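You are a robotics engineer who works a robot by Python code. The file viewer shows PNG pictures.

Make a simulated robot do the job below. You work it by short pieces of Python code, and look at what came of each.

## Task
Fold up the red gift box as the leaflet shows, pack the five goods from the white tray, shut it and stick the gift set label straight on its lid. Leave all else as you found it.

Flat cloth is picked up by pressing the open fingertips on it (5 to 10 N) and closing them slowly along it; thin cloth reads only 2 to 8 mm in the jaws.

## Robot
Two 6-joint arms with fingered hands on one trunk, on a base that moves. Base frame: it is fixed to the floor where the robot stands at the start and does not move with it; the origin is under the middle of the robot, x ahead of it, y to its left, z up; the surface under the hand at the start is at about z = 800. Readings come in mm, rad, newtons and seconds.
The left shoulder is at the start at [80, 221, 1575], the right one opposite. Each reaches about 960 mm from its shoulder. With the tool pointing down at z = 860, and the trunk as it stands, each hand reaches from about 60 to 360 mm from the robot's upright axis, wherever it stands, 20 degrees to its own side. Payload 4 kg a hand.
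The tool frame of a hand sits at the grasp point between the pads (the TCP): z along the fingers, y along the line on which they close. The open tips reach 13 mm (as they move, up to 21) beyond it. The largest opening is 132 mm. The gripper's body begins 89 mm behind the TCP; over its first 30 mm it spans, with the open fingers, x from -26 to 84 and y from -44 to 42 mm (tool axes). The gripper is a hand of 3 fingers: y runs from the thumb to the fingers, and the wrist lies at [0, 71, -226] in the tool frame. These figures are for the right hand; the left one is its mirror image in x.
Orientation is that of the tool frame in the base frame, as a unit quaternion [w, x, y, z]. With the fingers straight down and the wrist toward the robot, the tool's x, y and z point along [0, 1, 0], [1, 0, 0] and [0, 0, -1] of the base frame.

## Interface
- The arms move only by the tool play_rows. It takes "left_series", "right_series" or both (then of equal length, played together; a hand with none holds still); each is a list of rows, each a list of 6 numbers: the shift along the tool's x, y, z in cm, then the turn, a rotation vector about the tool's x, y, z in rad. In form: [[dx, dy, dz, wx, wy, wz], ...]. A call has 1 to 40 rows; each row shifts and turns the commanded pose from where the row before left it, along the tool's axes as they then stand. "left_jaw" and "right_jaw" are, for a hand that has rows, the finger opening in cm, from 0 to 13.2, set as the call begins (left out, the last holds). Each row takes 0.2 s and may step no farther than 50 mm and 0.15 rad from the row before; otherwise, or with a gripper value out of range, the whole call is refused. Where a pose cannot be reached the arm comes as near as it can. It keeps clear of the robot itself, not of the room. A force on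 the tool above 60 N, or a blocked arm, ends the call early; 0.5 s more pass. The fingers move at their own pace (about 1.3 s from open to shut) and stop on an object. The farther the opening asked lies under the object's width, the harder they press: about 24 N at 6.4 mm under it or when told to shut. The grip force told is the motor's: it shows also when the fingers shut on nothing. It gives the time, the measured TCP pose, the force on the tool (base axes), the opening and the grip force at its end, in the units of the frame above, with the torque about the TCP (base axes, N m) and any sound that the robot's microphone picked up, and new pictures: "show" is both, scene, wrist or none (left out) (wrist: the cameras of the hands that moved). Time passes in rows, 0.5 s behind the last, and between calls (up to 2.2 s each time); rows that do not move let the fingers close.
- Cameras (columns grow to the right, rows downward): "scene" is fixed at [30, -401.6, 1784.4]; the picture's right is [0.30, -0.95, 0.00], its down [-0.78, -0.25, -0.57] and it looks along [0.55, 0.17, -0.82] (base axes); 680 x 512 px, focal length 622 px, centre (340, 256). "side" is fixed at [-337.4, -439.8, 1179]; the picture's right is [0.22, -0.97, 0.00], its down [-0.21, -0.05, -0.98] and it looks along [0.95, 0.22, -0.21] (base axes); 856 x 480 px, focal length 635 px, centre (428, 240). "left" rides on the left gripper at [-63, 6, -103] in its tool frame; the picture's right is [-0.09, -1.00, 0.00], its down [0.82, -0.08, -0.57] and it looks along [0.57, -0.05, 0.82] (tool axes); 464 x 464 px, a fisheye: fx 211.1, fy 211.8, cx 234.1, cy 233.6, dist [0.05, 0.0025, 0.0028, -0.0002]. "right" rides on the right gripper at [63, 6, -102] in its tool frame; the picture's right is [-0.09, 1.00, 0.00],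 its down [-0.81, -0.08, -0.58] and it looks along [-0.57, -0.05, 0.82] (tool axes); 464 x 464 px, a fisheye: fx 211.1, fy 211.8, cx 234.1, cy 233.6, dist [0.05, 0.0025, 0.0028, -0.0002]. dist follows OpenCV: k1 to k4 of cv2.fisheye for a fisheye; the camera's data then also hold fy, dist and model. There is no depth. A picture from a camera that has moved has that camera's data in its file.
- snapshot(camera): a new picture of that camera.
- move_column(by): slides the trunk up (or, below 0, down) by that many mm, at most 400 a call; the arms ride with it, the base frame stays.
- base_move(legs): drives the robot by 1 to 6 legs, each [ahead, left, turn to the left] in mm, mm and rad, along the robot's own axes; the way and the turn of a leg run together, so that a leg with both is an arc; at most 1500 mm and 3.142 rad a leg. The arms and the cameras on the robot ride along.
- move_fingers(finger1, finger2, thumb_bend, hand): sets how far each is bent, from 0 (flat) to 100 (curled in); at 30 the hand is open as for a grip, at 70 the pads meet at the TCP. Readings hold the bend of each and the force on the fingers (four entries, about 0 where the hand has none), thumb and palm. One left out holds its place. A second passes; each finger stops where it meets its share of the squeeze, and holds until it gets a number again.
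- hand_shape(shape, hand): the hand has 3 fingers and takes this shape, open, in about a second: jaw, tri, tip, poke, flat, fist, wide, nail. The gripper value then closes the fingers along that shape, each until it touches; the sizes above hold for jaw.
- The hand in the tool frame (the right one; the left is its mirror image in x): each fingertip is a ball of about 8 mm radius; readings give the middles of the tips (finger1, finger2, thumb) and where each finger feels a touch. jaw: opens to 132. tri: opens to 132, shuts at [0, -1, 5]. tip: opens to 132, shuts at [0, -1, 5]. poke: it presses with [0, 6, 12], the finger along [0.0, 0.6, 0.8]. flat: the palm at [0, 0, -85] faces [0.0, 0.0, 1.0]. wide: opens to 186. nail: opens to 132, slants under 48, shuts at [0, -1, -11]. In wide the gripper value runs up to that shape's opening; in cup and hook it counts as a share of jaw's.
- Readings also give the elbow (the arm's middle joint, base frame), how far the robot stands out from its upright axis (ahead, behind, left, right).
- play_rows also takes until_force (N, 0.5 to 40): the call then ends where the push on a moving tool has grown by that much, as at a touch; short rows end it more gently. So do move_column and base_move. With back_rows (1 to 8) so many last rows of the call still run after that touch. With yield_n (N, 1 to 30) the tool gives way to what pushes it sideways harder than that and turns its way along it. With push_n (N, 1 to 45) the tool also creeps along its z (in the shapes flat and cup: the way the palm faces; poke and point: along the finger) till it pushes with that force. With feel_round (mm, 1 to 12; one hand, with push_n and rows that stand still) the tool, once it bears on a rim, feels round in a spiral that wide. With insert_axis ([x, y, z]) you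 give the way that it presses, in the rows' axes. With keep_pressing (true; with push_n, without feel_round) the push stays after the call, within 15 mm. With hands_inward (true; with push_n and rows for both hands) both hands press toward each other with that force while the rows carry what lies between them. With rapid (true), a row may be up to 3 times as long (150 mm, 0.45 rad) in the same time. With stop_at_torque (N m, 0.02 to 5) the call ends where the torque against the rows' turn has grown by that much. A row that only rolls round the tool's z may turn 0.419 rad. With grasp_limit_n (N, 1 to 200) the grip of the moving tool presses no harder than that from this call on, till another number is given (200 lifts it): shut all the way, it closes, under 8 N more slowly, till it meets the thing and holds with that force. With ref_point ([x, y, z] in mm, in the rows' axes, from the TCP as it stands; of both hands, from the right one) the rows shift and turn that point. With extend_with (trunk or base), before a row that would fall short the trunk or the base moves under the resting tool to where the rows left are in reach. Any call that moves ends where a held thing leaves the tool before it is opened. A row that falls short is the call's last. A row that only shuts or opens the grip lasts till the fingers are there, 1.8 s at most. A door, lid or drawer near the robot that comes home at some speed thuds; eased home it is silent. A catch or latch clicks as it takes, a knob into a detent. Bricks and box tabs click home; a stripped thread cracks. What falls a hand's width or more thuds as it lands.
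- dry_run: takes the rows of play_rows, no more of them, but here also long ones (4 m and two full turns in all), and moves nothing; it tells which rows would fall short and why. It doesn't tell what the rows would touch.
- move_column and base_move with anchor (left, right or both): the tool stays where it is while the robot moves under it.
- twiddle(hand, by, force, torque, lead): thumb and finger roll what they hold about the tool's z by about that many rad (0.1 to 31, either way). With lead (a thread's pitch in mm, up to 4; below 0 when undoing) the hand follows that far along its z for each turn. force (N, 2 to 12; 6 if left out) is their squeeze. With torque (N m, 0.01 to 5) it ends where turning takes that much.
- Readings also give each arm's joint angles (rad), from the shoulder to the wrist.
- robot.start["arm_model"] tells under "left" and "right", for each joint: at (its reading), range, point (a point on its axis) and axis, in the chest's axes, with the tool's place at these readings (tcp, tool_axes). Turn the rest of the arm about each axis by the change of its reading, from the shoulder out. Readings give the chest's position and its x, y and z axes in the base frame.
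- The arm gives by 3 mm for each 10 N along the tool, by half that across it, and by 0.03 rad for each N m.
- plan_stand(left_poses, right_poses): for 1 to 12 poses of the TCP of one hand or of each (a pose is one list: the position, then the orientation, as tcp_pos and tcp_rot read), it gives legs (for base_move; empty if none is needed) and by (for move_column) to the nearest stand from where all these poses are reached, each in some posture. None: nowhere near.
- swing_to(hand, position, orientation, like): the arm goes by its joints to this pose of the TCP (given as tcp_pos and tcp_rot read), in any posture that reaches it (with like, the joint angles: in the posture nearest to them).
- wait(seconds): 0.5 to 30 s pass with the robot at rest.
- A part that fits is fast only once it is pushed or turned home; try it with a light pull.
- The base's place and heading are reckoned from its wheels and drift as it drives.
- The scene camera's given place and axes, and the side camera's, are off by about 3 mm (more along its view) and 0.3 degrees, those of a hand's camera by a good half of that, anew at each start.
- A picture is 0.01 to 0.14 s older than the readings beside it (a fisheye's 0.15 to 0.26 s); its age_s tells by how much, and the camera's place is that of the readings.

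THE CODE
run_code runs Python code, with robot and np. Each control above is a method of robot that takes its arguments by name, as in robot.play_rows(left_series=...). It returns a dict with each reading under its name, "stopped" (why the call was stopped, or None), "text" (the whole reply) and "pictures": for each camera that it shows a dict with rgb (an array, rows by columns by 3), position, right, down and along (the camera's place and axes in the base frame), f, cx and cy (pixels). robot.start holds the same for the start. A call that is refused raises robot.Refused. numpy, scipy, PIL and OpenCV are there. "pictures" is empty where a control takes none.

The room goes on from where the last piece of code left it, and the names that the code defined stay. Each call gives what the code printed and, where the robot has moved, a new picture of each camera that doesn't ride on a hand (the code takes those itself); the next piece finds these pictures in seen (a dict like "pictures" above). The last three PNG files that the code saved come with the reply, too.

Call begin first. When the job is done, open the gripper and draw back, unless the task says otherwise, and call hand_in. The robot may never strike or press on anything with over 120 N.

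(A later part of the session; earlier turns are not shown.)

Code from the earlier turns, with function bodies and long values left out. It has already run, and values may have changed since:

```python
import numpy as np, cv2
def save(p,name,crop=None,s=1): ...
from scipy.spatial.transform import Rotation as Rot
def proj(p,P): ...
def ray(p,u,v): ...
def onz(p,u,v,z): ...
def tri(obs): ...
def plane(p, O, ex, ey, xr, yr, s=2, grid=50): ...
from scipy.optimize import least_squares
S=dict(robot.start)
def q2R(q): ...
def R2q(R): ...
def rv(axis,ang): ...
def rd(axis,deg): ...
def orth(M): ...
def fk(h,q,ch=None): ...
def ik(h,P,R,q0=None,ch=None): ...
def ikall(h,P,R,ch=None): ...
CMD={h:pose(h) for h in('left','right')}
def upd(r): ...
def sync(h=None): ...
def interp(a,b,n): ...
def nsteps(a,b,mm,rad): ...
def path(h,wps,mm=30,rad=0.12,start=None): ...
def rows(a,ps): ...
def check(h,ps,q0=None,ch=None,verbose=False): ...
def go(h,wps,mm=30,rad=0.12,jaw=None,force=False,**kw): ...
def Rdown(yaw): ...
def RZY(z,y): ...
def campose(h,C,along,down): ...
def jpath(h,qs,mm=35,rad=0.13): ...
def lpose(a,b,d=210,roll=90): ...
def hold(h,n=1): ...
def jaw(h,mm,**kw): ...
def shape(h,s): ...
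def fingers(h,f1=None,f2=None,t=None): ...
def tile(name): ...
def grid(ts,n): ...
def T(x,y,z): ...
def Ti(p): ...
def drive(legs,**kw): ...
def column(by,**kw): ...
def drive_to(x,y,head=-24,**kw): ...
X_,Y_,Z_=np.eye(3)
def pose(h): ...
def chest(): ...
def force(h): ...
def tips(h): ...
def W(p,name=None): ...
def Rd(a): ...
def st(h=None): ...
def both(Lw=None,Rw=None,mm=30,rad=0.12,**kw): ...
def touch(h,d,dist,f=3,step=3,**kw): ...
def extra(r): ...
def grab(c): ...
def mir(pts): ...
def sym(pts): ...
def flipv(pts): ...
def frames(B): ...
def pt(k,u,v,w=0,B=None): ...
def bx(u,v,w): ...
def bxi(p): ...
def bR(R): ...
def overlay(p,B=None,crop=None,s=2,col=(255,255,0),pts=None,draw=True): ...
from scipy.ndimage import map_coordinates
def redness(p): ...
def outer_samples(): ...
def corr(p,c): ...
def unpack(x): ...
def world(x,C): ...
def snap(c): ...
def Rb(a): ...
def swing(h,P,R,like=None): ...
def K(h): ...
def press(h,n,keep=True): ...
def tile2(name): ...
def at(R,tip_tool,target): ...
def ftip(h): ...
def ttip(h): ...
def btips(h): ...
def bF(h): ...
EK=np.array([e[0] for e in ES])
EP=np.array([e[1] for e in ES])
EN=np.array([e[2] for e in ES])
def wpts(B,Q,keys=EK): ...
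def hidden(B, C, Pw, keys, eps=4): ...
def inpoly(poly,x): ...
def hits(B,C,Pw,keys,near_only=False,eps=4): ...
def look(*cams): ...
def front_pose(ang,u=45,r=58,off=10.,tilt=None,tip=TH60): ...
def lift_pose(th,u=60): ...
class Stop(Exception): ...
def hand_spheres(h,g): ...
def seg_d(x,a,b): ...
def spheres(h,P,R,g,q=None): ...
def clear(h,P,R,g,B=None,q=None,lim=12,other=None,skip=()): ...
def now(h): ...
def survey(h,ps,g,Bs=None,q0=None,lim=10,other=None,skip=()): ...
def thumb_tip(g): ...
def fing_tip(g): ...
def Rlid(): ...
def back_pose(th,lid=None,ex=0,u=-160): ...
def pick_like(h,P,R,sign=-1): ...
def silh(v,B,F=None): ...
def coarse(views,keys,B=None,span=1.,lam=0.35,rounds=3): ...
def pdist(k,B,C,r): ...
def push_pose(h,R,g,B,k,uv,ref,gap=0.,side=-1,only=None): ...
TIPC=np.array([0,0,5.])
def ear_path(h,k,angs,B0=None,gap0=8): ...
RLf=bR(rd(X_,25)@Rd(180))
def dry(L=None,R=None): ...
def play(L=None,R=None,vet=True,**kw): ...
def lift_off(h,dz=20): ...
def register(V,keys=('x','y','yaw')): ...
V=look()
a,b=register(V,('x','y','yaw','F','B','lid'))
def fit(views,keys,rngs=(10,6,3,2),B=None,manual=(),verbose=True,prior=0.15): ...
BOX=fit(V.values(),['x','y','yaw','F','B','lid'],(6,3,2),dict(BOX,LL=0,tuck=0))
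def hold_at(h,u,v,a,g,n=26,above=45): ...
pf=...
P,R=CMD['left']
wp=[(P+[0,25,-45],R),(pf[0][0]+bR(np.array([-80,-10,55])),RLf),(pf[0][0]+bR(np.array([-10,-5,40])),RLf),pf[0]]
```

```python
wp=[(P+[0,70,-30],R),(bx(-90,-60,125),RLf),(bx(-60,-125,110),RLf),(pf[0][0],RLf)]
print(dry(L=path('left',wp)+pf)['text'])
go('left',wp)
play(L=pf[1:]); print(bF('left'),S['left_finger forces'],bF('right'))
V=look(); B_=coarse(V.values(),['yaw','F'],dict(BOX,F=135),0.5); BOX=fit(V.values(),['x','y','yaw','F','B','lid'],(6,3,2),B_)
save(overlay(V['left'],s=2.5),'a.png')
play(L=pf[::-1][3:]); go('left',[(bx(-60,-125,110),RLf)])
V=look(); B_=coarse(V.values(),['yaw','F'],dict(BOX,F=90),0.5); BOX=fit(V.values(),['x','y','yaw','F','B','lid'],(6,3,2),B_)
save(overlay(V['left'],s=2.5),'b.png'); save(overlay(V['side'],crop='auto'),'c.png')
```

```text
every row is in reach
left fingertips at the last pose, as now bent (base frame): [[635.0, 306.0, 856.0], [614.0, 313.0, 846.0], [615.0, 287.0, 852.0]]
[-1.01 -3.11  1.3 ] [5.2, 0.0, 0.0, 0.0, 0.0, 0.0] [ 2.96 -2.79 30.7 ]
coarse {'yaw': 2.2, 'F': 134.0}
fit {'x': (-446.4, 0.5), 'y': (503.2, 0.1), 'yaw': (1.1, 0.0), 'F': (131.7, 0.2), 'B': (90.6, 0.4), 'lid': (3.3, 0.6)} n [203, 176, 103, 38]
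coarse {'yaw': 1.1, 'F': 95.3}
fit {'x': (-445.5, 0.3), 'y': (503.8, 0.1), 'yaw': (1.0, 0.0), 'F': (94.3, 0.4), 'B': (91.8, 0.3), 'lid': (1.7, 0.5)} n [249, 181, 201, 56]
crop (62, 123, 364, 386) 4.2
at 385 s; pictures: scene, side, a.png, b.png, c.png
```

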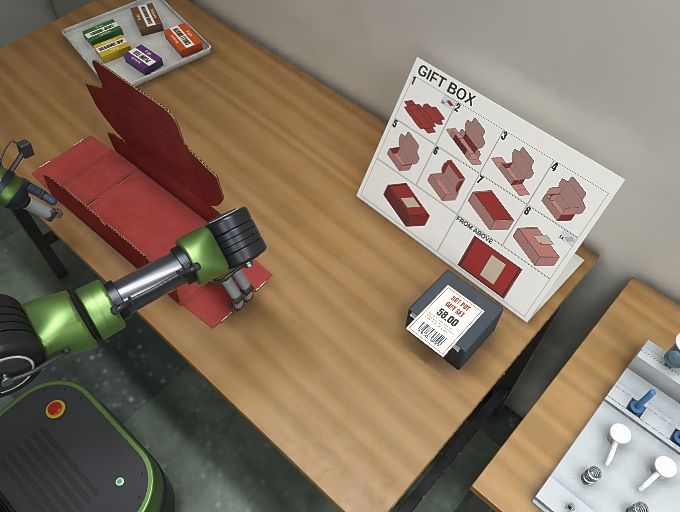

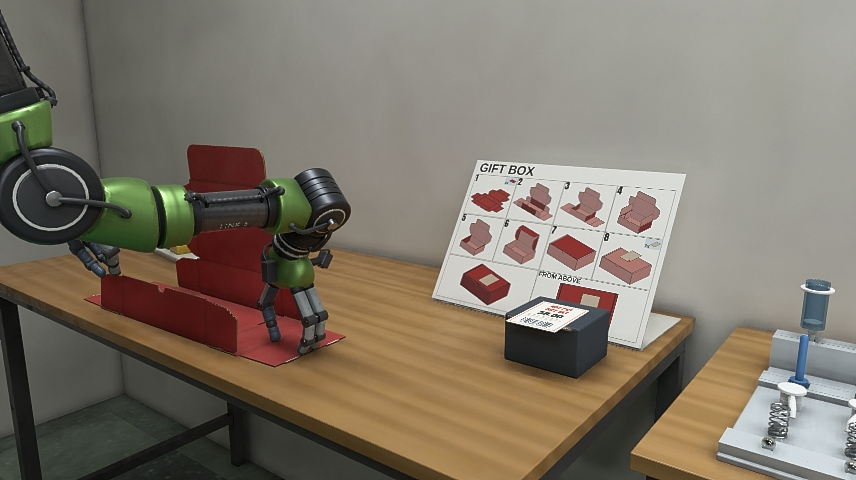

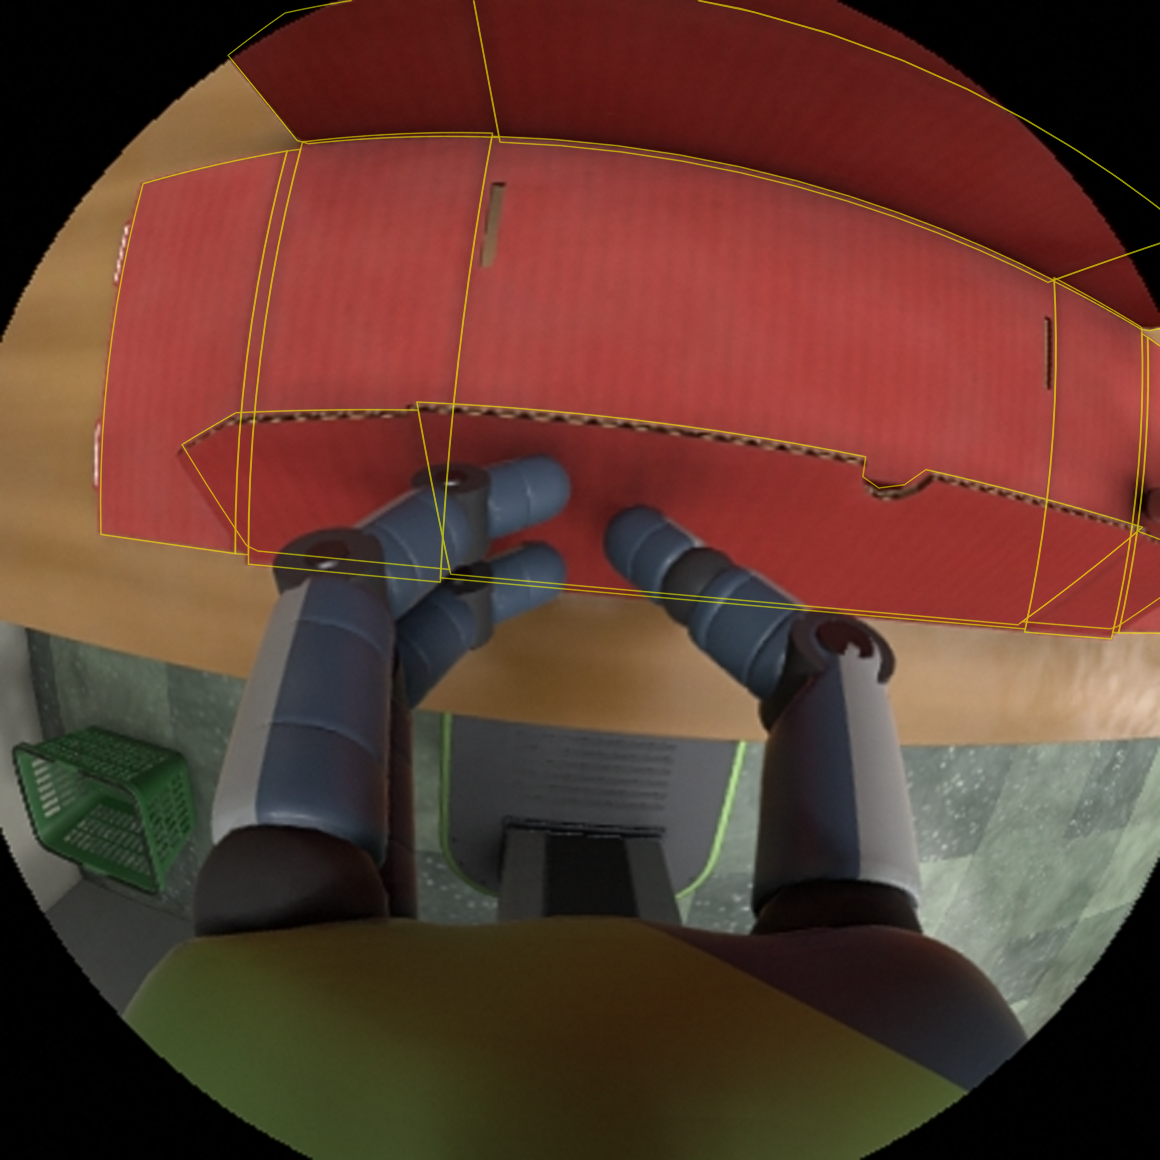

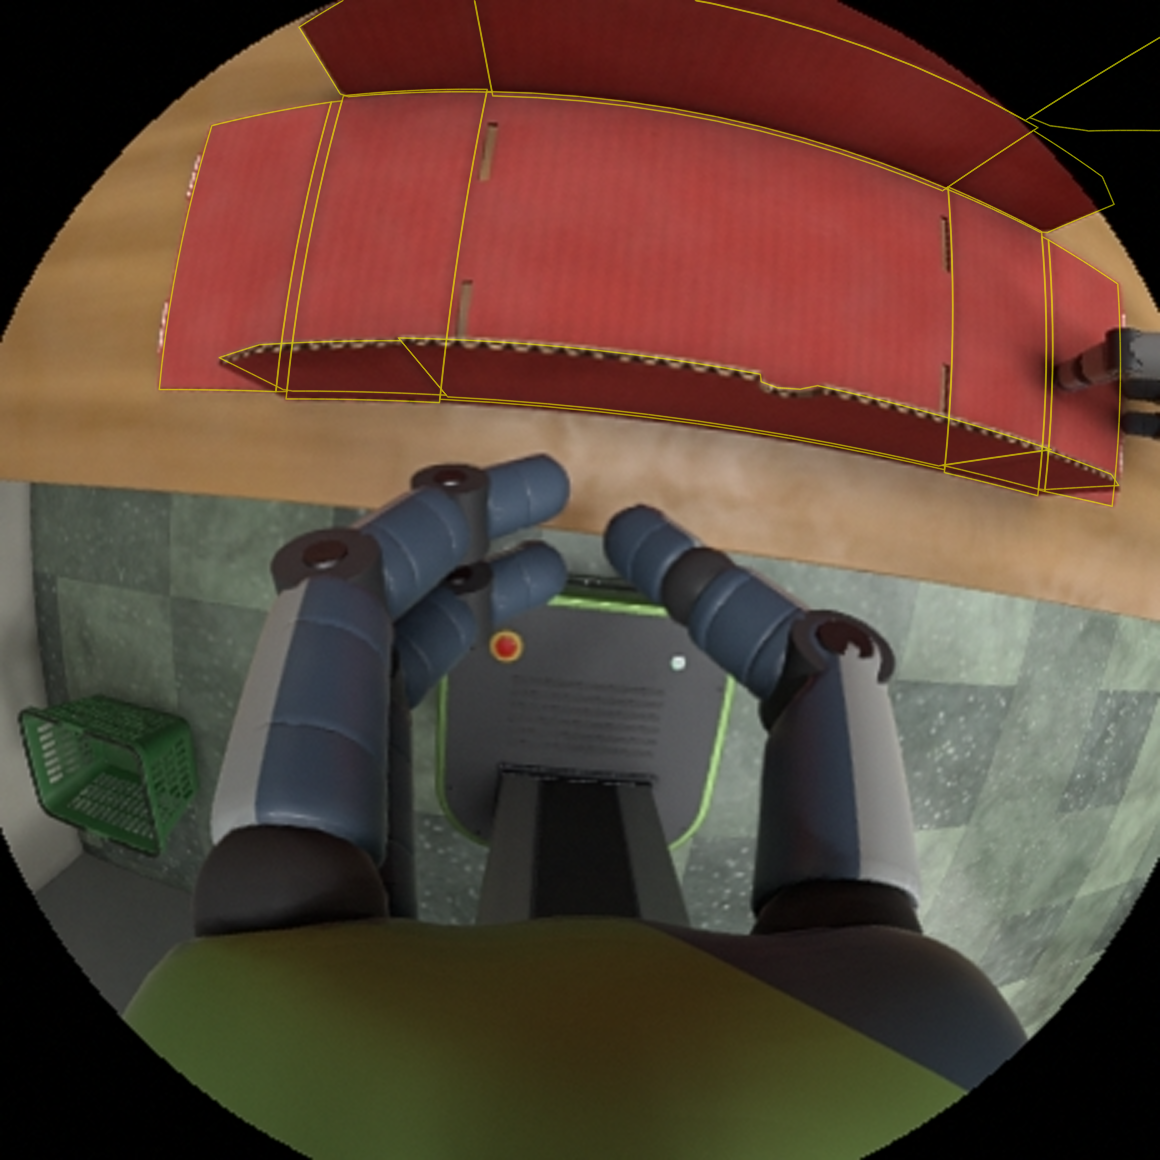

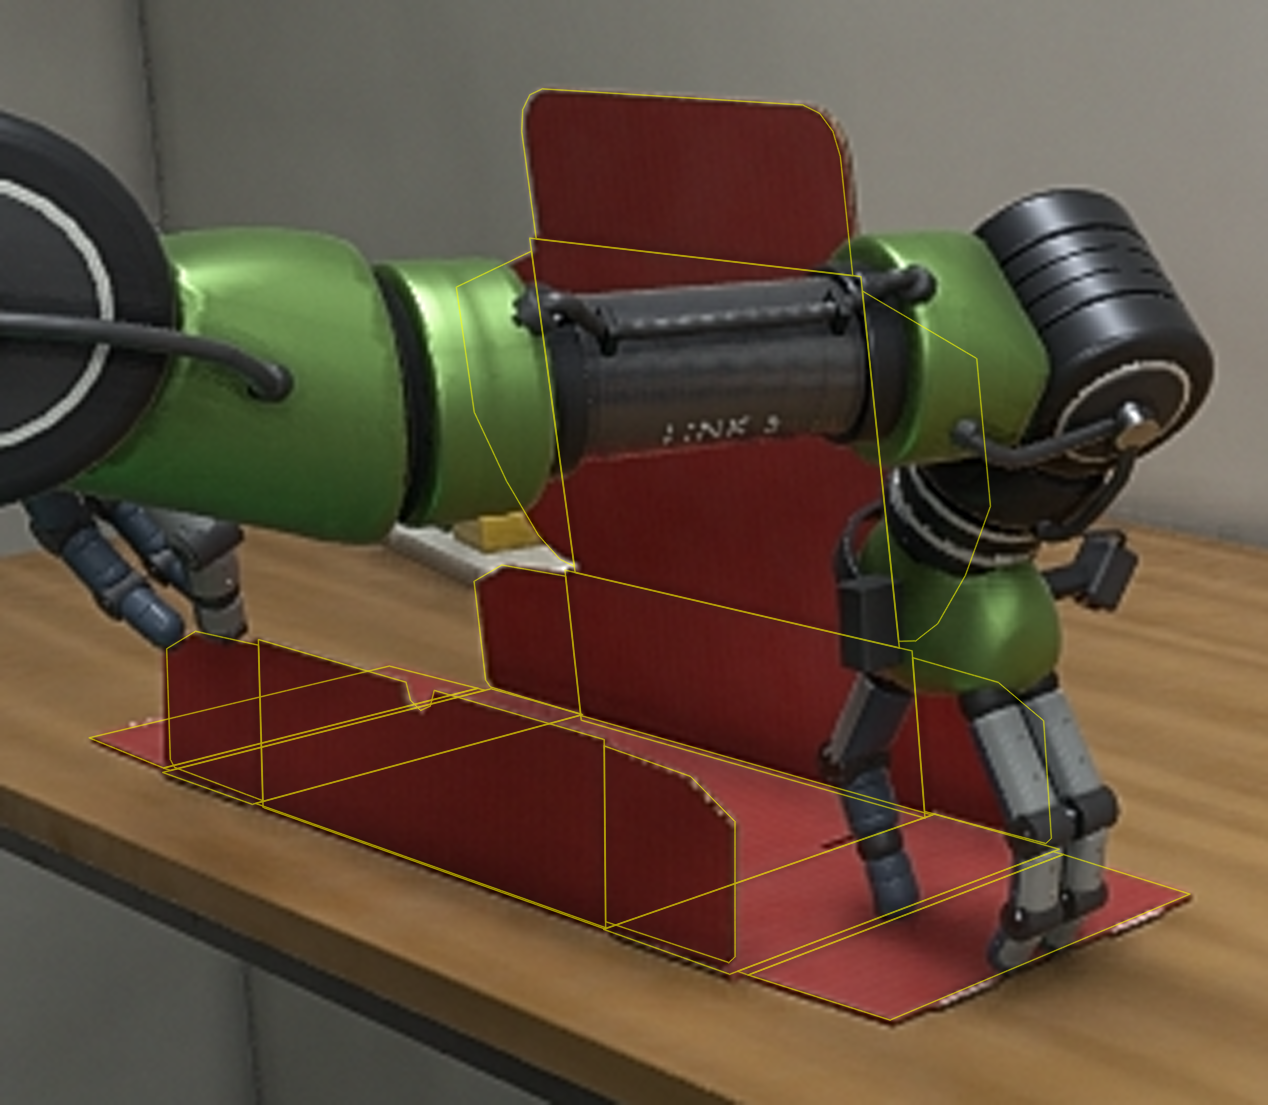

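```python
angs=np.r_[-1,np.arange(0,136,9),138,138]
ps,Bs=ear_path('left','BL',angs)
wp=[(bx(-110,-50,130),RLf),(bx(-250,0,110),ps[0][1]),(ps[0][0]+bR(np.array([-70,8,15])),ps[0][1]),(ps[0][0]+bR(np.array([-5,5,0])),ps[0][1])]
survey('left',path('left',wp,60,0.4),8); print(dry(L=path('left',wp)+ps)['text'][:300])
```

```text
0 [-85. -88. 120.] e0 m0.30 [-0.3 -0.3  2.1 -2.6  1.2 -1.5] {}
1 [-110.  -50.  130.] e0 m0.35 [-0.1 -0.2  2.1 -2.5  1.3 -1.5] {}
2 [-157.  -33.  123.] e0 m0.38 [ 0.2 -0.1  1.9 -2.2  1.6 -1.7] {}
3 [-203.  -17.  117.] e0 m0.15 [ 0.4  0.1  1.6 -1.9  1.9 -1.7] {}
4 [-250.   -0.  110.] e6 m0.00 [ 0.5  0.3  1.2 -1.8  2.  -1.8] {}
5 [-251.   40.   91.] e0 m0.04 [ 0.5  0.5  0.9 -1.8  2.  -1.9] {}
6 [-252.   79.   73.] e2 m0.00 [ 0.4  0.8  0.2 -1.9  1.8 -2.2] {}
7 [-253.  119.   54.] e28 m0.00 [ 0.4  0.8  0.2 -1.9  1.7 -2.2] {}
8 [-221.  118.   47.] e24 m0.00 [ 0.4  0.8  0.2 -1.9  1.7 -2.2] {}
9 [-188.  116.   39.] e22 m0.00 [ 0.3  0.7  0.2 -1.9  1.7 -2.2] {}
left hand would fall short: row 12, 17 (row 12: joint 5 at its end (1 is at the shoulder); short by 10.0 mm and 0.052 rad; another posture of the arm reaches the last pose; with extend_with the robot looks for a place from which the rows are in reach)
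left fingertips at the last pose, as now bent (b
at 385 s; pictures: scene, side
```

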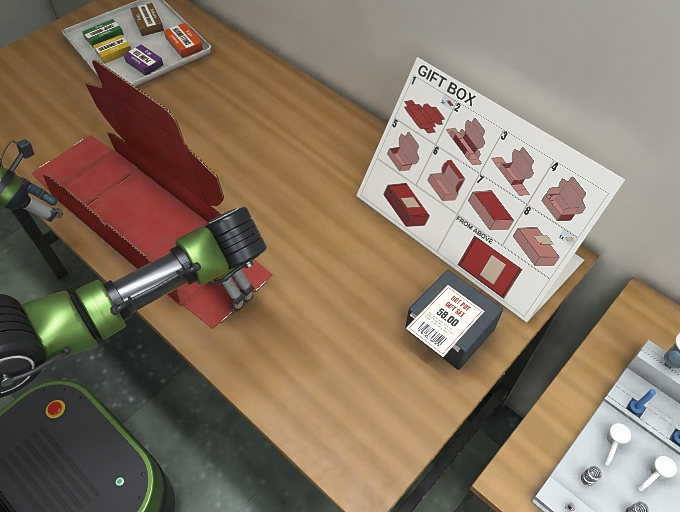

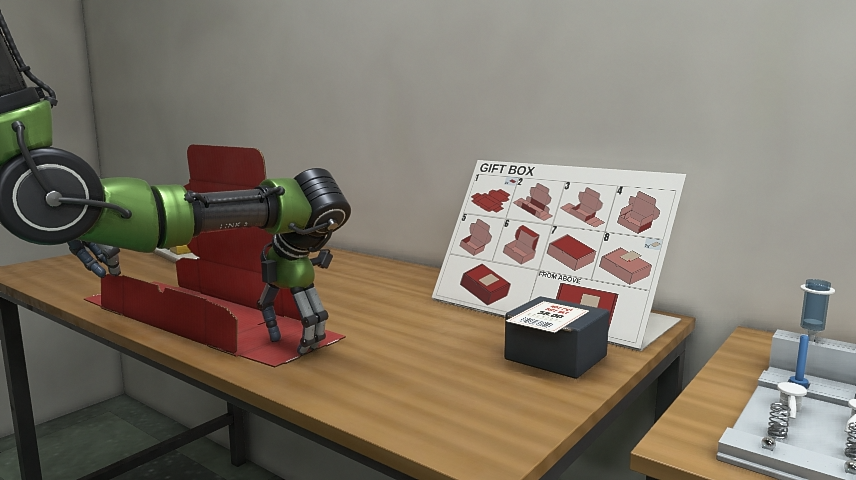

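```python
def ear_path(h,k,angs,B0=None,gap0=8):
    s=-1 if h=='left' else 1; sv=1 if k[0]=='B' else -1; ps=[];Bs=[]
    for a in angs:
        if sv>0: yaw=np.interp(a,[30,110],[17,25]); tilt=np.interp(a,[0,90],[40,36])
        else: yaw=10; tilt=25
        R=bR(rd(Z_,-s*yaw)@rd(Y_,s*tilt)@Rd(180 if s<0 else 0))
        B=dict(B0 or BOX,**{k:max(a,0)}); r=np.interp(a,[0,60],[58,48])
        ps.append(push_pose(h,R,8,B,k,(s*(122+r),sv*(81+33)),TIPC,gap=gap0 if a<0 else 0)); Bs.append(B)
    return ps,Bs
ps,Bs=ear_path('left','BL',angs)
wp=[(bx(-110,-50,130),RLf),(bx(-240,0,90),ps[0][1]),(ps[0][0]+bR(np.array([-55,0,10])),ps[0][1]),(ps[0][0]+bR(np.array([-5,3,0])),ps[0][1])]
survey('left',path('left',wp,40,0.4),8); d=dry(L=path('left',wp)+ps)['text']; print(d[:300])
if 'every row' in d:
    go('left',wp); play(L=ps); print(bF('left'),S['left_finger forces'],bF('right'))
    V=look(); save(overlay(V['left'],Bs[-1],s=2.5),'a.png')
    play(L=ps[::-1][2:11]); go('left',[(bx(-200,0,70),None)])
    V=look(); BOX['BL']=95; save(overlay(V['left'],s=2.5),'b.png'); save(overlay(V['scene'],crop='auto'),'c.png')
```

```text
0 [ -77. -100.  117.] e0 m0.28 [-0.3 -0.4  2.1 -2.6  1.2 -1.4] {}
1 [-94. -75. 123.] e0 m0.32 [-0.2 -0.3  2.1 -2.5  1.3 -1.5] {}
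2 [-110.  -50.  130.] e0 m0.35 [-0.1 -0.2  2.1 -2.5  1.3 -1.5] {}
3 [-142.  -37.  120.] e0 m0.55 [ 0.1 -0.2  2.  -2.3  1.5 -1.6] {}
4 [-175.  -25.  110.] e0 m0.43 [ 0.3 -0.1  1.8 -2.1  1.6 -1.7] {}
5 [-208.  -13.  100.] e0 m0.33 [ 0.4  0.   1.6 -1.9  1.7 -1.7] {}
6 [-240.   -0.   90.] e0 m0.25 [ 0.5  0.1  1.4 -1.8  1.8 -1.7] {}
7 [-240.   29.   80.] e0 m0.29 [ 0.5  0.2  1.2 -1.8  1.7 -1.7] {}
8 [-239.   59.   70.] e0 m0.33 [ 0.5  0.3  1.1 -1.8  1.7 -1.8] {}
9 [-239.   88.   60.] e0 m0.38 [ 0.4  0.4  0.8 -1.8  1.6 -1.9] {}
10 [-238.  118.   50.] e0 m0.30 [ 0.4  0.6  0.5 -1.8  1.6 -2. ] {}
11 [-213.  119.   45.] e0 m0.34 [ 0.4  0.6  0.6 -1.8  1.5 -2. ] {}
12 [-188.  121.   40.] e0 m0.36 [ 0.3  0.5  0.6 -1.7  1.5 -2. ] {}
every row is in reach
left fingertips at the last pose, as now bent (base frame): [[720.0, 296.0, 828.0], [696.0, 294.0, 828.0], [709.0, 275.0, 843.0]]
[-1.12  0.07  0.5 ] [0.0, 0.0, 0.0, 0.0, 1.1, 0.1] [ 0.77 -4.13 32.9 ]
crop (11, 39, 291, 347) 3.6
at 397 s; pictures: scene, side, a.png, b.png, c.png
```

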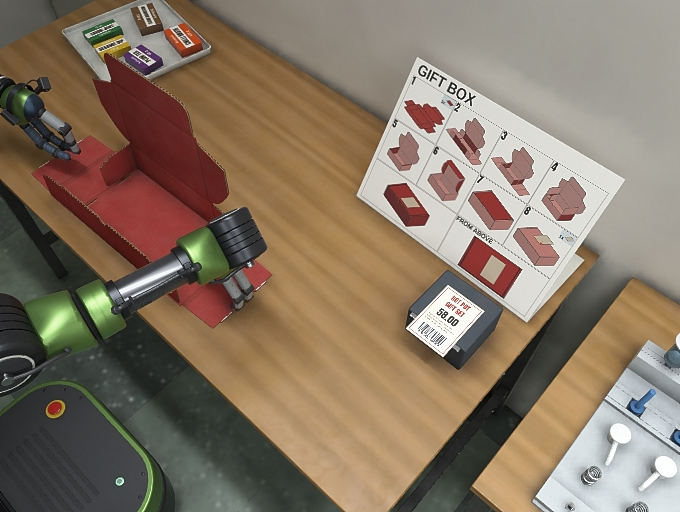

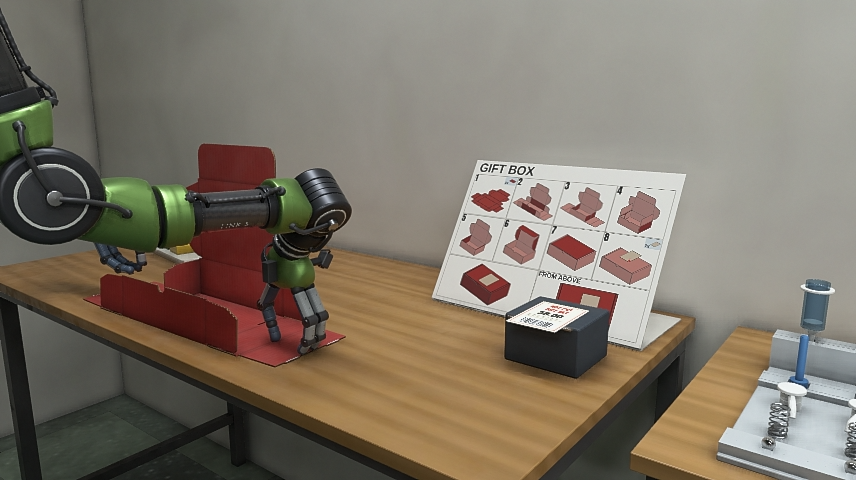

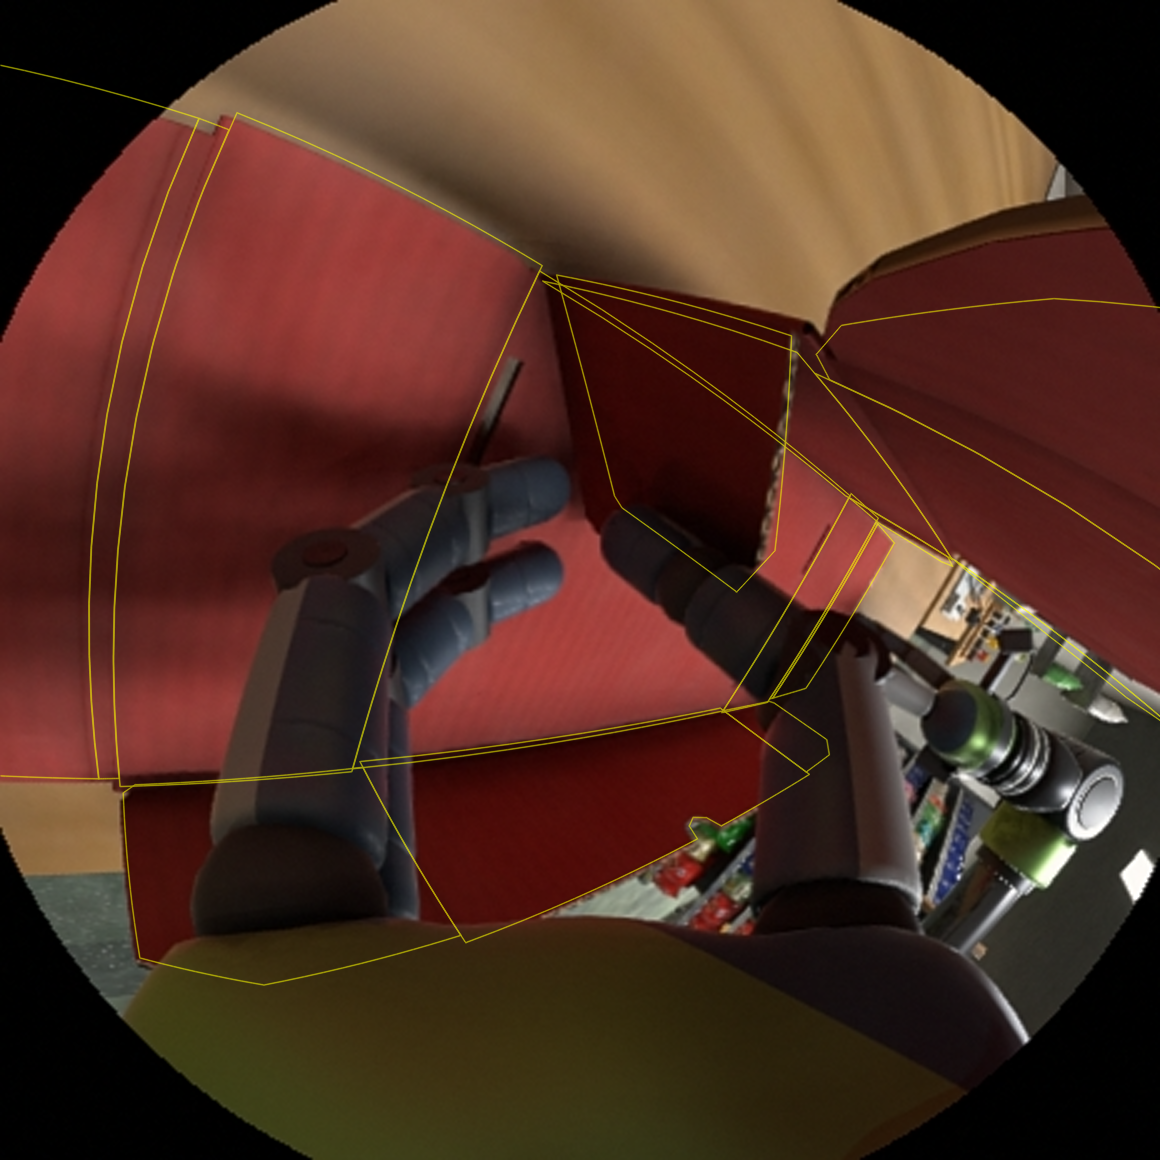

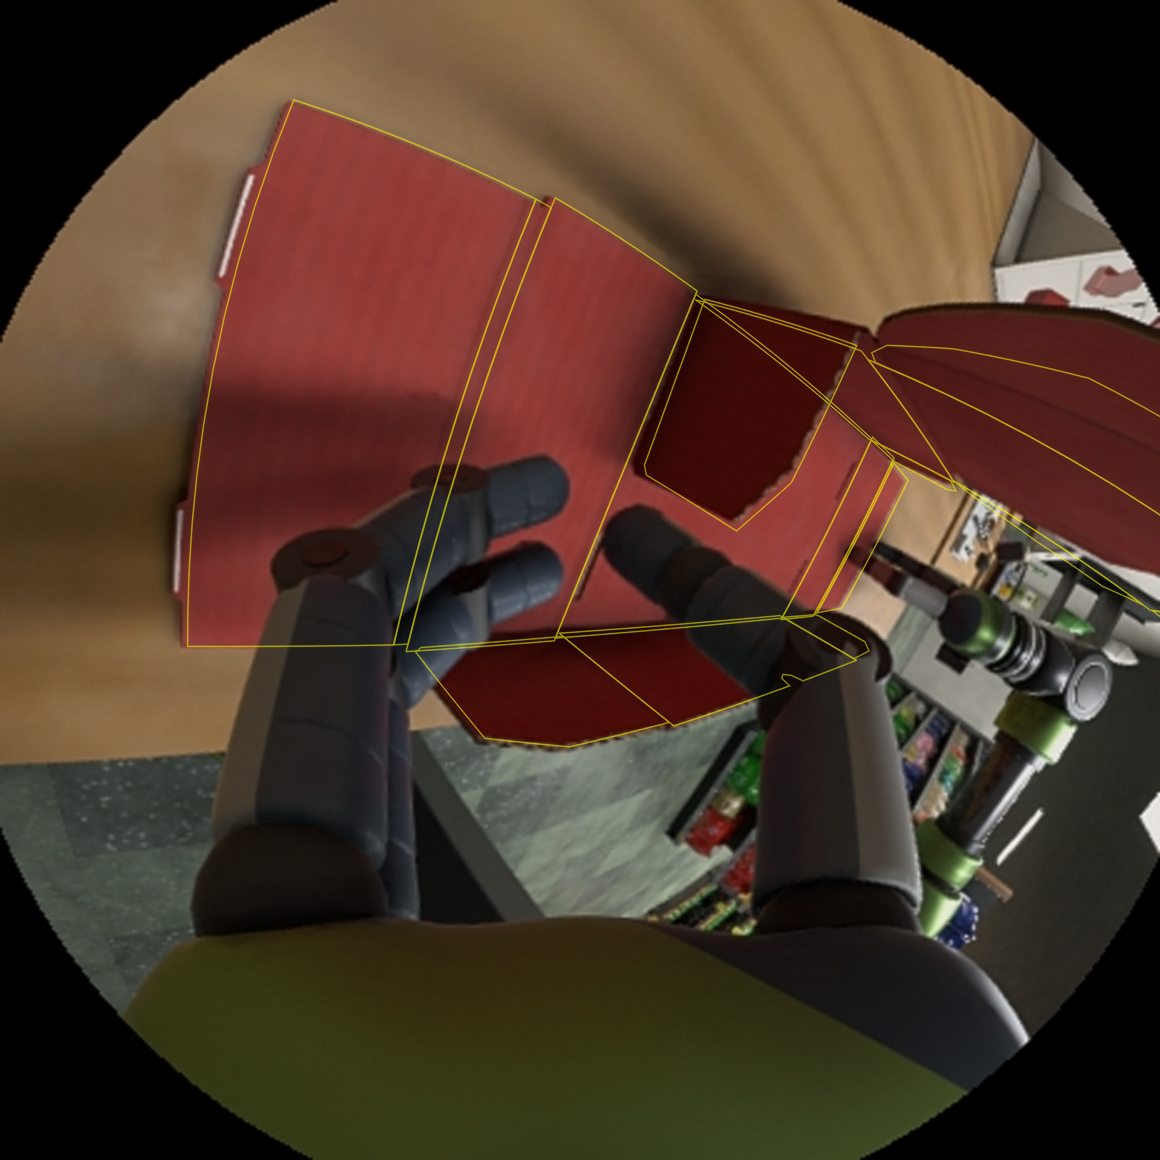

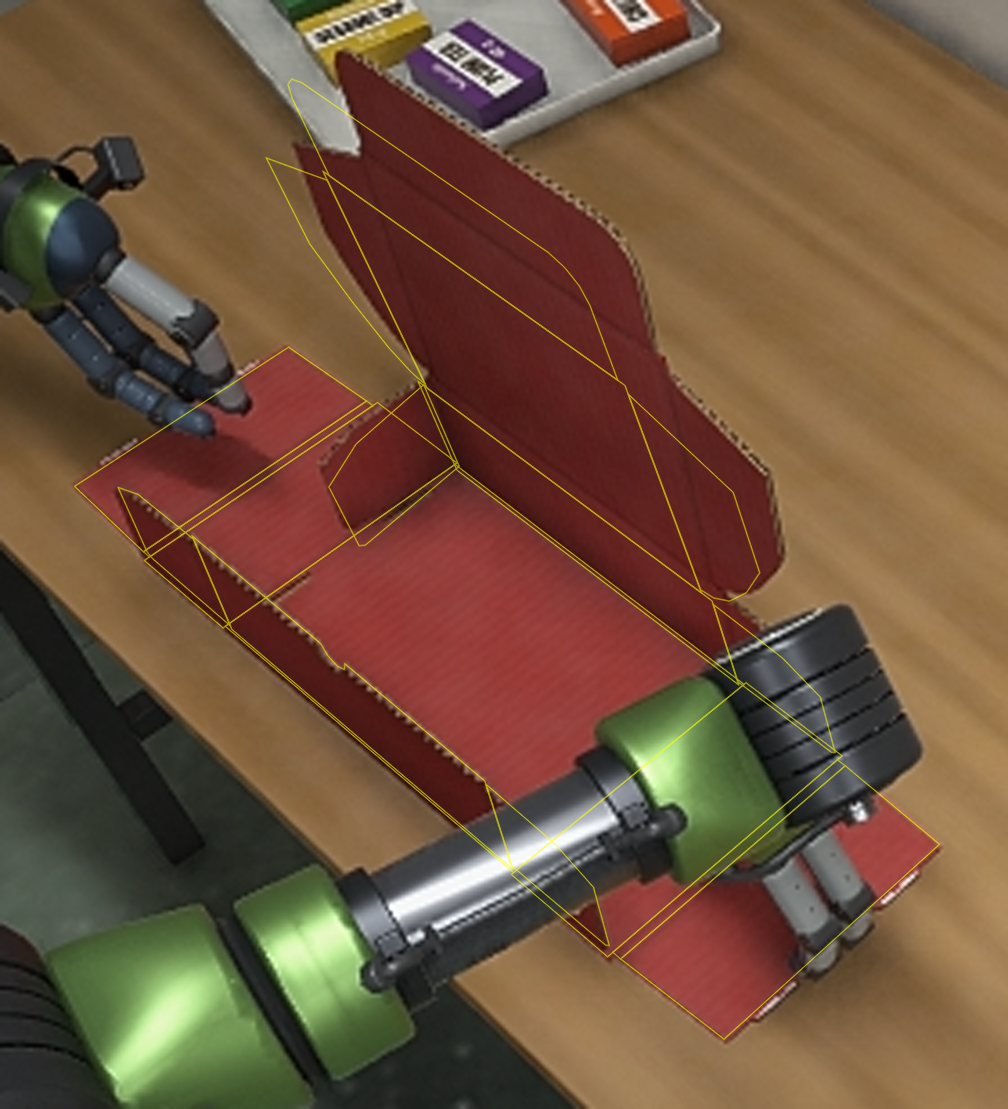

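```python
BOX=fit(V.values(),['x','y','yaw','F','B','lid'],(6,3,2),dict(BOX,B=87,lid=0,BL=91))
ps,Bs=ear_path('left','FL',angs)
wp=[(bx(-245,-20,90),ps[0][1]),(ps[0][0]+bR(np.array([-60,0,25])),ps[0][1]),(ps[0][0]+bR(np.array([-5,-3,0])),ps[0][1])]
survey('left',path('left',wp,40,0.4),8); survey('left',ps[::3],8,Bs[::3],lim=6); d=dry(L=path('left',wp)+ps)['text']; print(d[:300])
if 'every row' in d:
    go('left',wp); play(L=ps); print(bF('left'),S['left_finger forces'],bF('right'))
    V=look(); save(overlay(V['left'],Bs[-1],s=2.5),'a.png')
    play(L=ps[::-1][2:11]); go('left',[(bx(-200,-20,80),None)])
    V=look(); BOX['FL']=91; BOX=fit(V.values(),['x','y','yaw','F','B','lid'],(6,3,2)); save(overlay(V['left'],s=2.5),'b.png'); save(overlay(V['scene'],crop='auto'),'c.png')
```

```text
fit {'x': (-447.0, 0.2), 'y': (502.9, 0.1), 'yaw': (1.0, 0.0), 'F': (95.8, 0.4), 'B': (86.6, 0.3), 'lid': (1.9, 0.4)} n [236, 195, 128, 37]
0 [-222.  -10.   80.] e0 m0.29 [ 0.4  0.1  1.5 -1.9  1.7 -1.6] {}
1 [-245.  -20.   90.] e0 m0.17 [ 0.5  0.1  1.5 -2.   1.8 -1.6] {}
2 [-244.  -49.   82.] e0 m0.15 [ 0.5  0.   1.6 -2.   1.9 -1.6] {}
3 [-243.  -77.   74.] e0 m0.13 [ 0.5 -0.   1.6 -2.   1.9 -1.7] {}
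4 [-242. -106.   67.] e0 m0.10 [ 0.6 -0.1  1.7 -2.   1.9 -1.7] {}
5 [-215. -107.   54.] e0 m0.18 [ 0.5 -0.1  1.7 -2.   1.8 -1.7] {}
6 [-187. -109.   42.] e0 m0.27 [ 0.4 -0.2  1.7 -2.   1.7 -1.7] {}
0 [-182. -106.   42.] e0 m0.28 [ 0.4 -0.2  1.7 -2.   1.7 -1.7] {}
1 [-181.  -76.   39.] e0 m0.32 [ 0.4 -0.1  1.6 -2.   1.7 -1.7] {'fb3-FL': 0.7, 't2-FL': 0.0}
2 [-177.  -59.   37.] e0 m0.34 [ 0.3 -0.   1.5 -2.   1.7 -1.7] {'t2-FL': 0.0}
3 [-166.  -41.   35.] e0 m0.39 [ 0.3 -0.   1.5 -2.   1.6 -1.7] {'t2-FL': 0.0}
4 [-146.  -26.   34.] e0 m0.44 [ 0.2  0.   1.5 -2.   1.6 -1.7] {'t2-FL': 0.0}
5 [-116.  -25.   33.] e0 m0.51 [ 0.1  0.   1.5 -2.   1.5 -1.6] {'t2-FL': 0.0}
6 [-103.  -30.   34.] e0 m0.54 [ 0.1 -0.   1.5 -2.   1.5 -1.6] {'t2-FL': 0.0}
every row is in reach
left fingertips at the last pose, as now bent (base frame): [[666.0, 319.0, 826.0], [643.0, 325.0, 826.0], [650.0, 300.0, 837.0]]
[-13.47  -2.57   2.9 ] [15.8, 0.0, 0.0, 0.0, 0.1, 0.1] [10.8   1.43 29.7 ]
fit {'x': (-446.6, 0.6), 'y': (526.4, 1.8), 'yaw': (-3.8, 0.4), 'F': (85.7, 2.6), 'B': (87.0, 2.0), 'lid': (4.9, 2.7)} n [39, 36, 48, 14]
crop (28, 29, 292, 345) 3.5
at 408 s; pictures: scene, side, a.png, b.png, c.png
```

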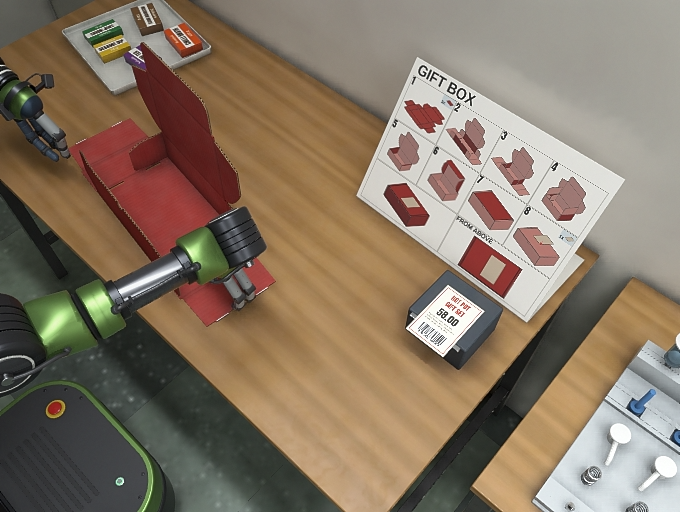

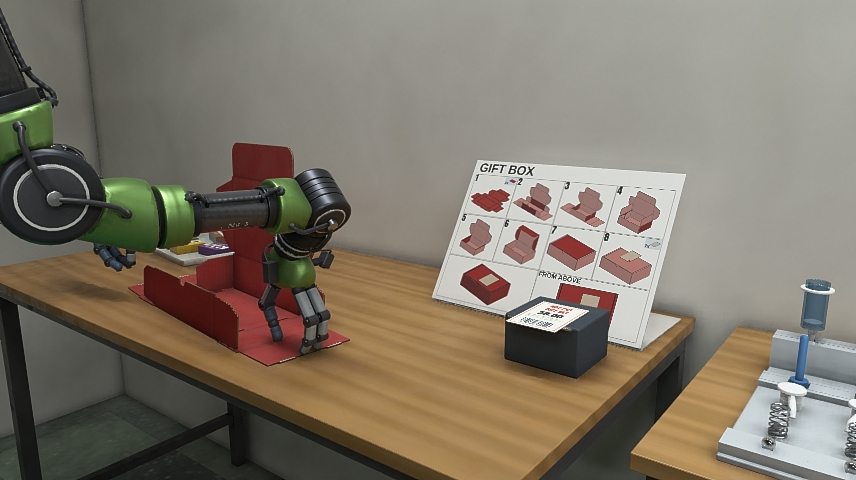

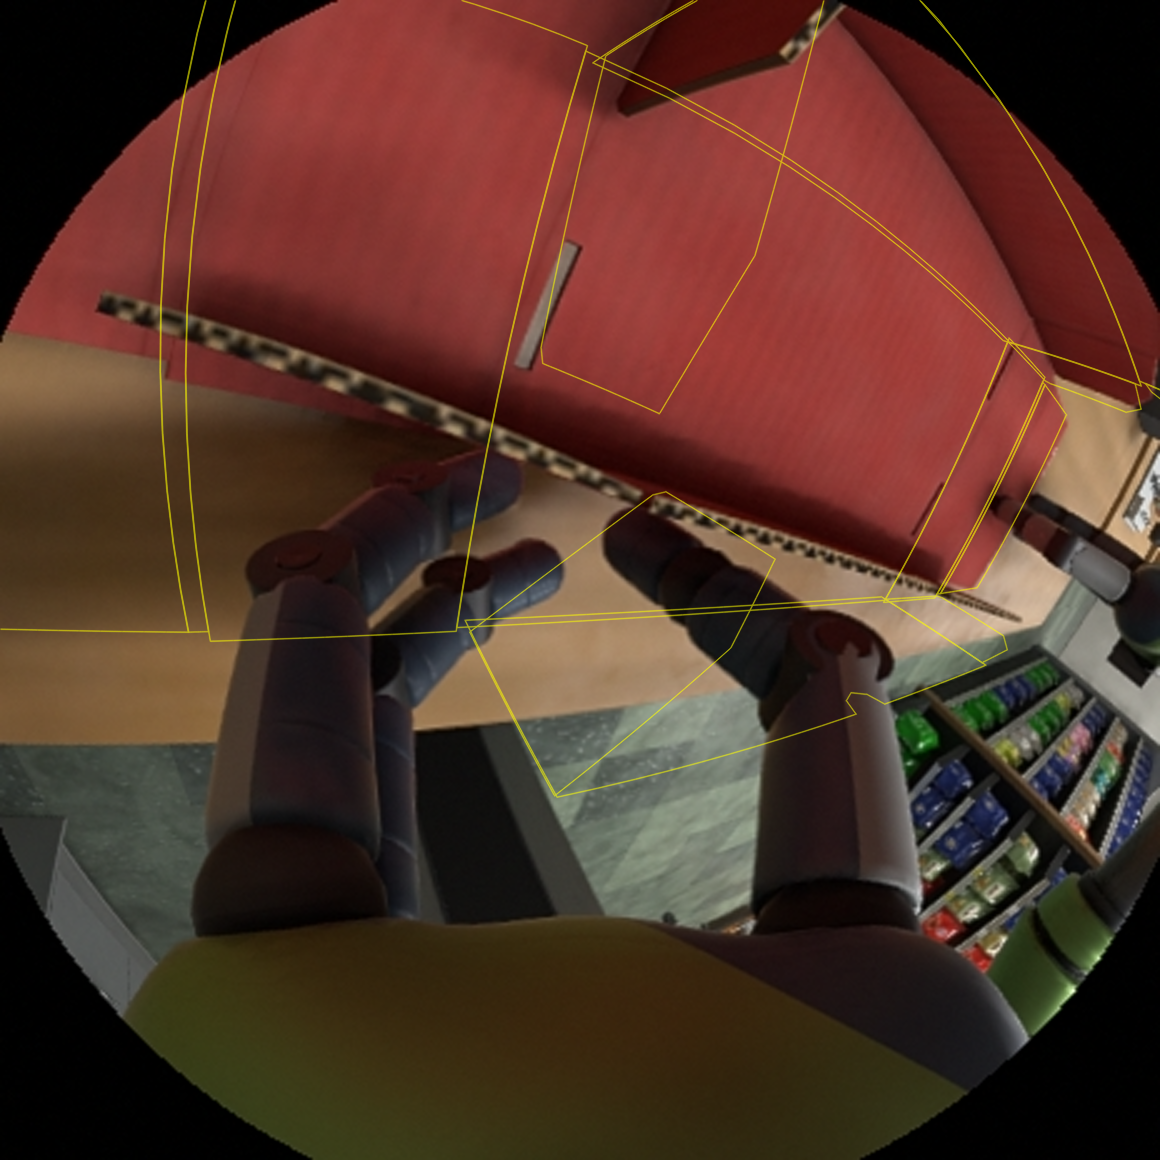

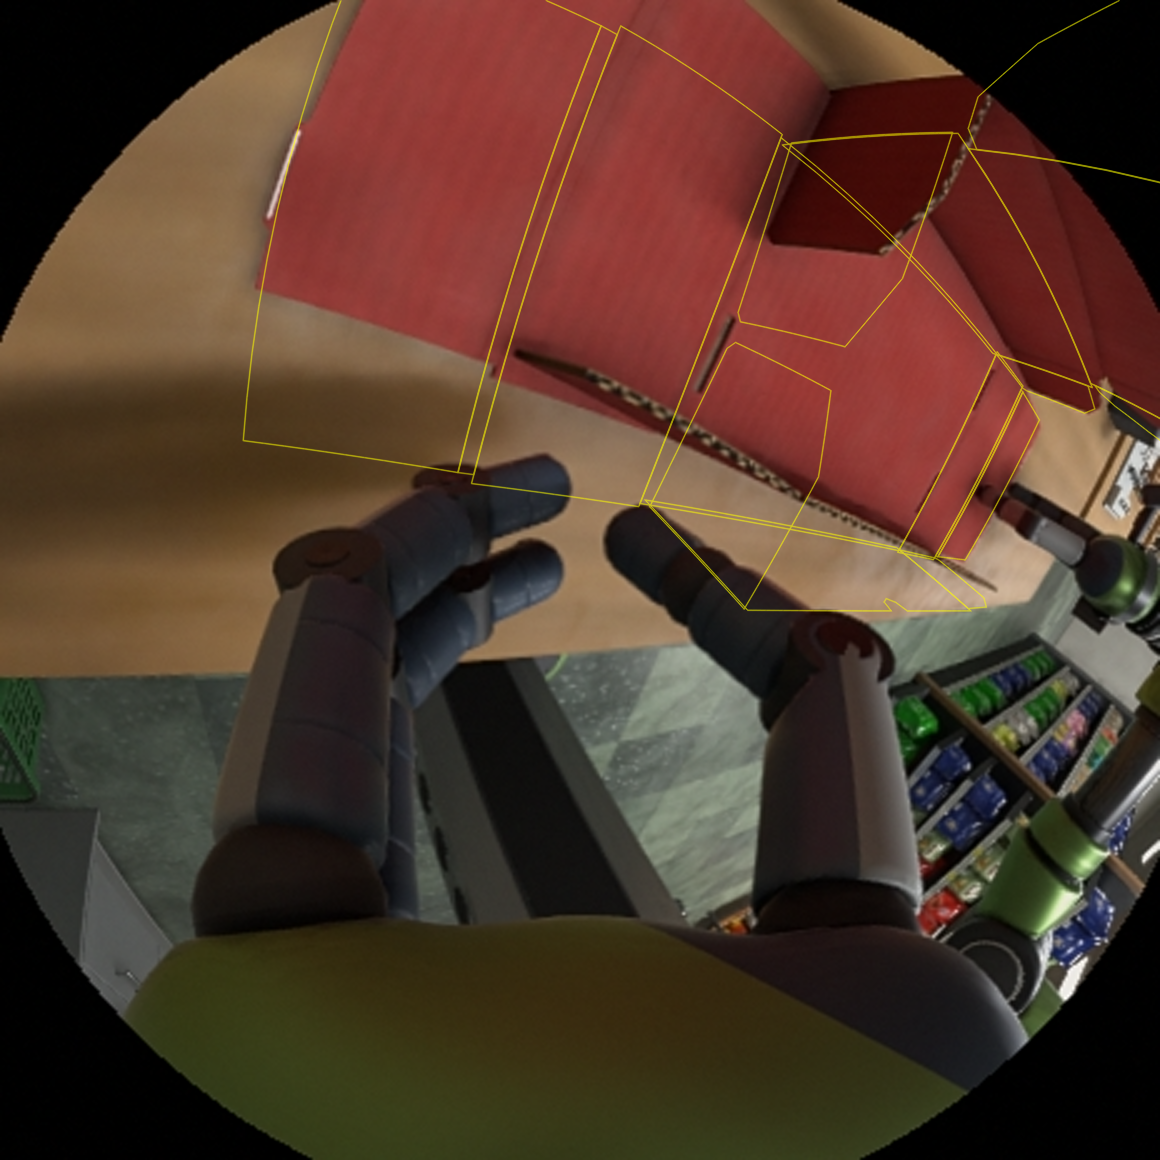

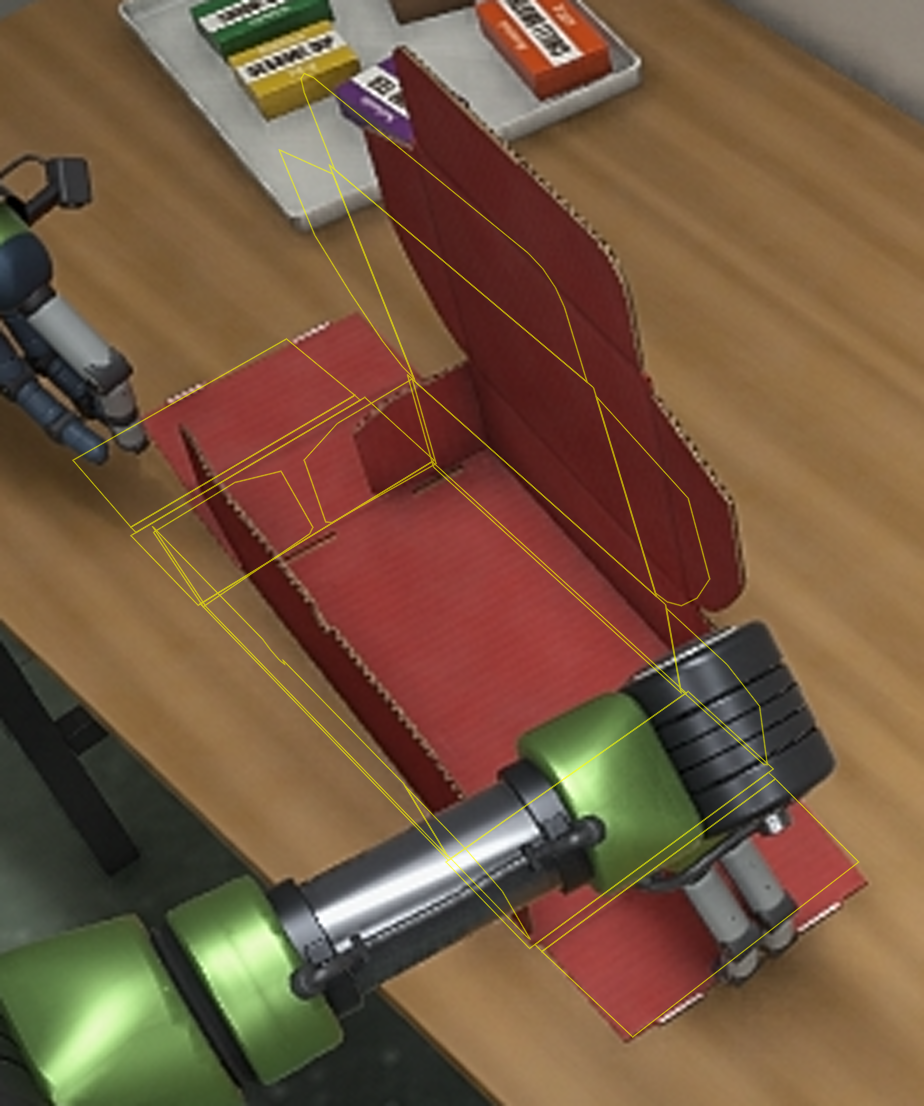

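```python
B_=dict(BOX,x=-442,y=553,yaw=-11,F=96,B=87,lid=1,FL=2,BL=90)
B_=coarse(V.values(),['y','yaw','x','B','F'],B_,0.7); BOX=fit(V.values(),['x','y','yaw','F','B','lid','FL'],(6,3,2),B_)
save(overlay(V['left'],s=2.5),'b.png'); save(overlay(V['scene'],crop='auto'),'c.png'); st()
```

```text
coarse {'y': 547.4, 'yaw': -8.9, 'x': -440.6, 'B': 87.9, 'F': 96.0}
fit {'x': (-439.6, 0.3), 'y': (547.0, 0.1), 'yaw': (-8.9, 0.0), 'F': (95.6, 0.2), 'B': (86.6, 0.4), 'lid': (2.2, 0.6), 'FL': (-0.4, 0.3)} n [248, 193, 160, 47]
crop (47, 22, 295, 345) 3.4
left P [-649.58  476.27  880.1 ] dP [-3.   -3.12  0.1 ] dR 0.001 F [0.  0.  0.2] gap 8.1 ff [0.0, 0.0, 0.0, 0.0, 0.1, 0.0] q [ 0.37  0.04  0.    1.58 -2.01  1.75 -1.6 ]
right P [-200.48  500.2   815.5 ] dP [-0.37  4.76 -0.9 ] dR 0.021 F [ 4.08  0.18 30.8 ] gap 57.4 ff [11.6, 7.2, 0.0, 0.0, 21.0, 0.1] q [ 0.21  0.15  0.    1.4   0.69 -1.69  1.37]
at 408 s; pictures: b.png, c.png
```

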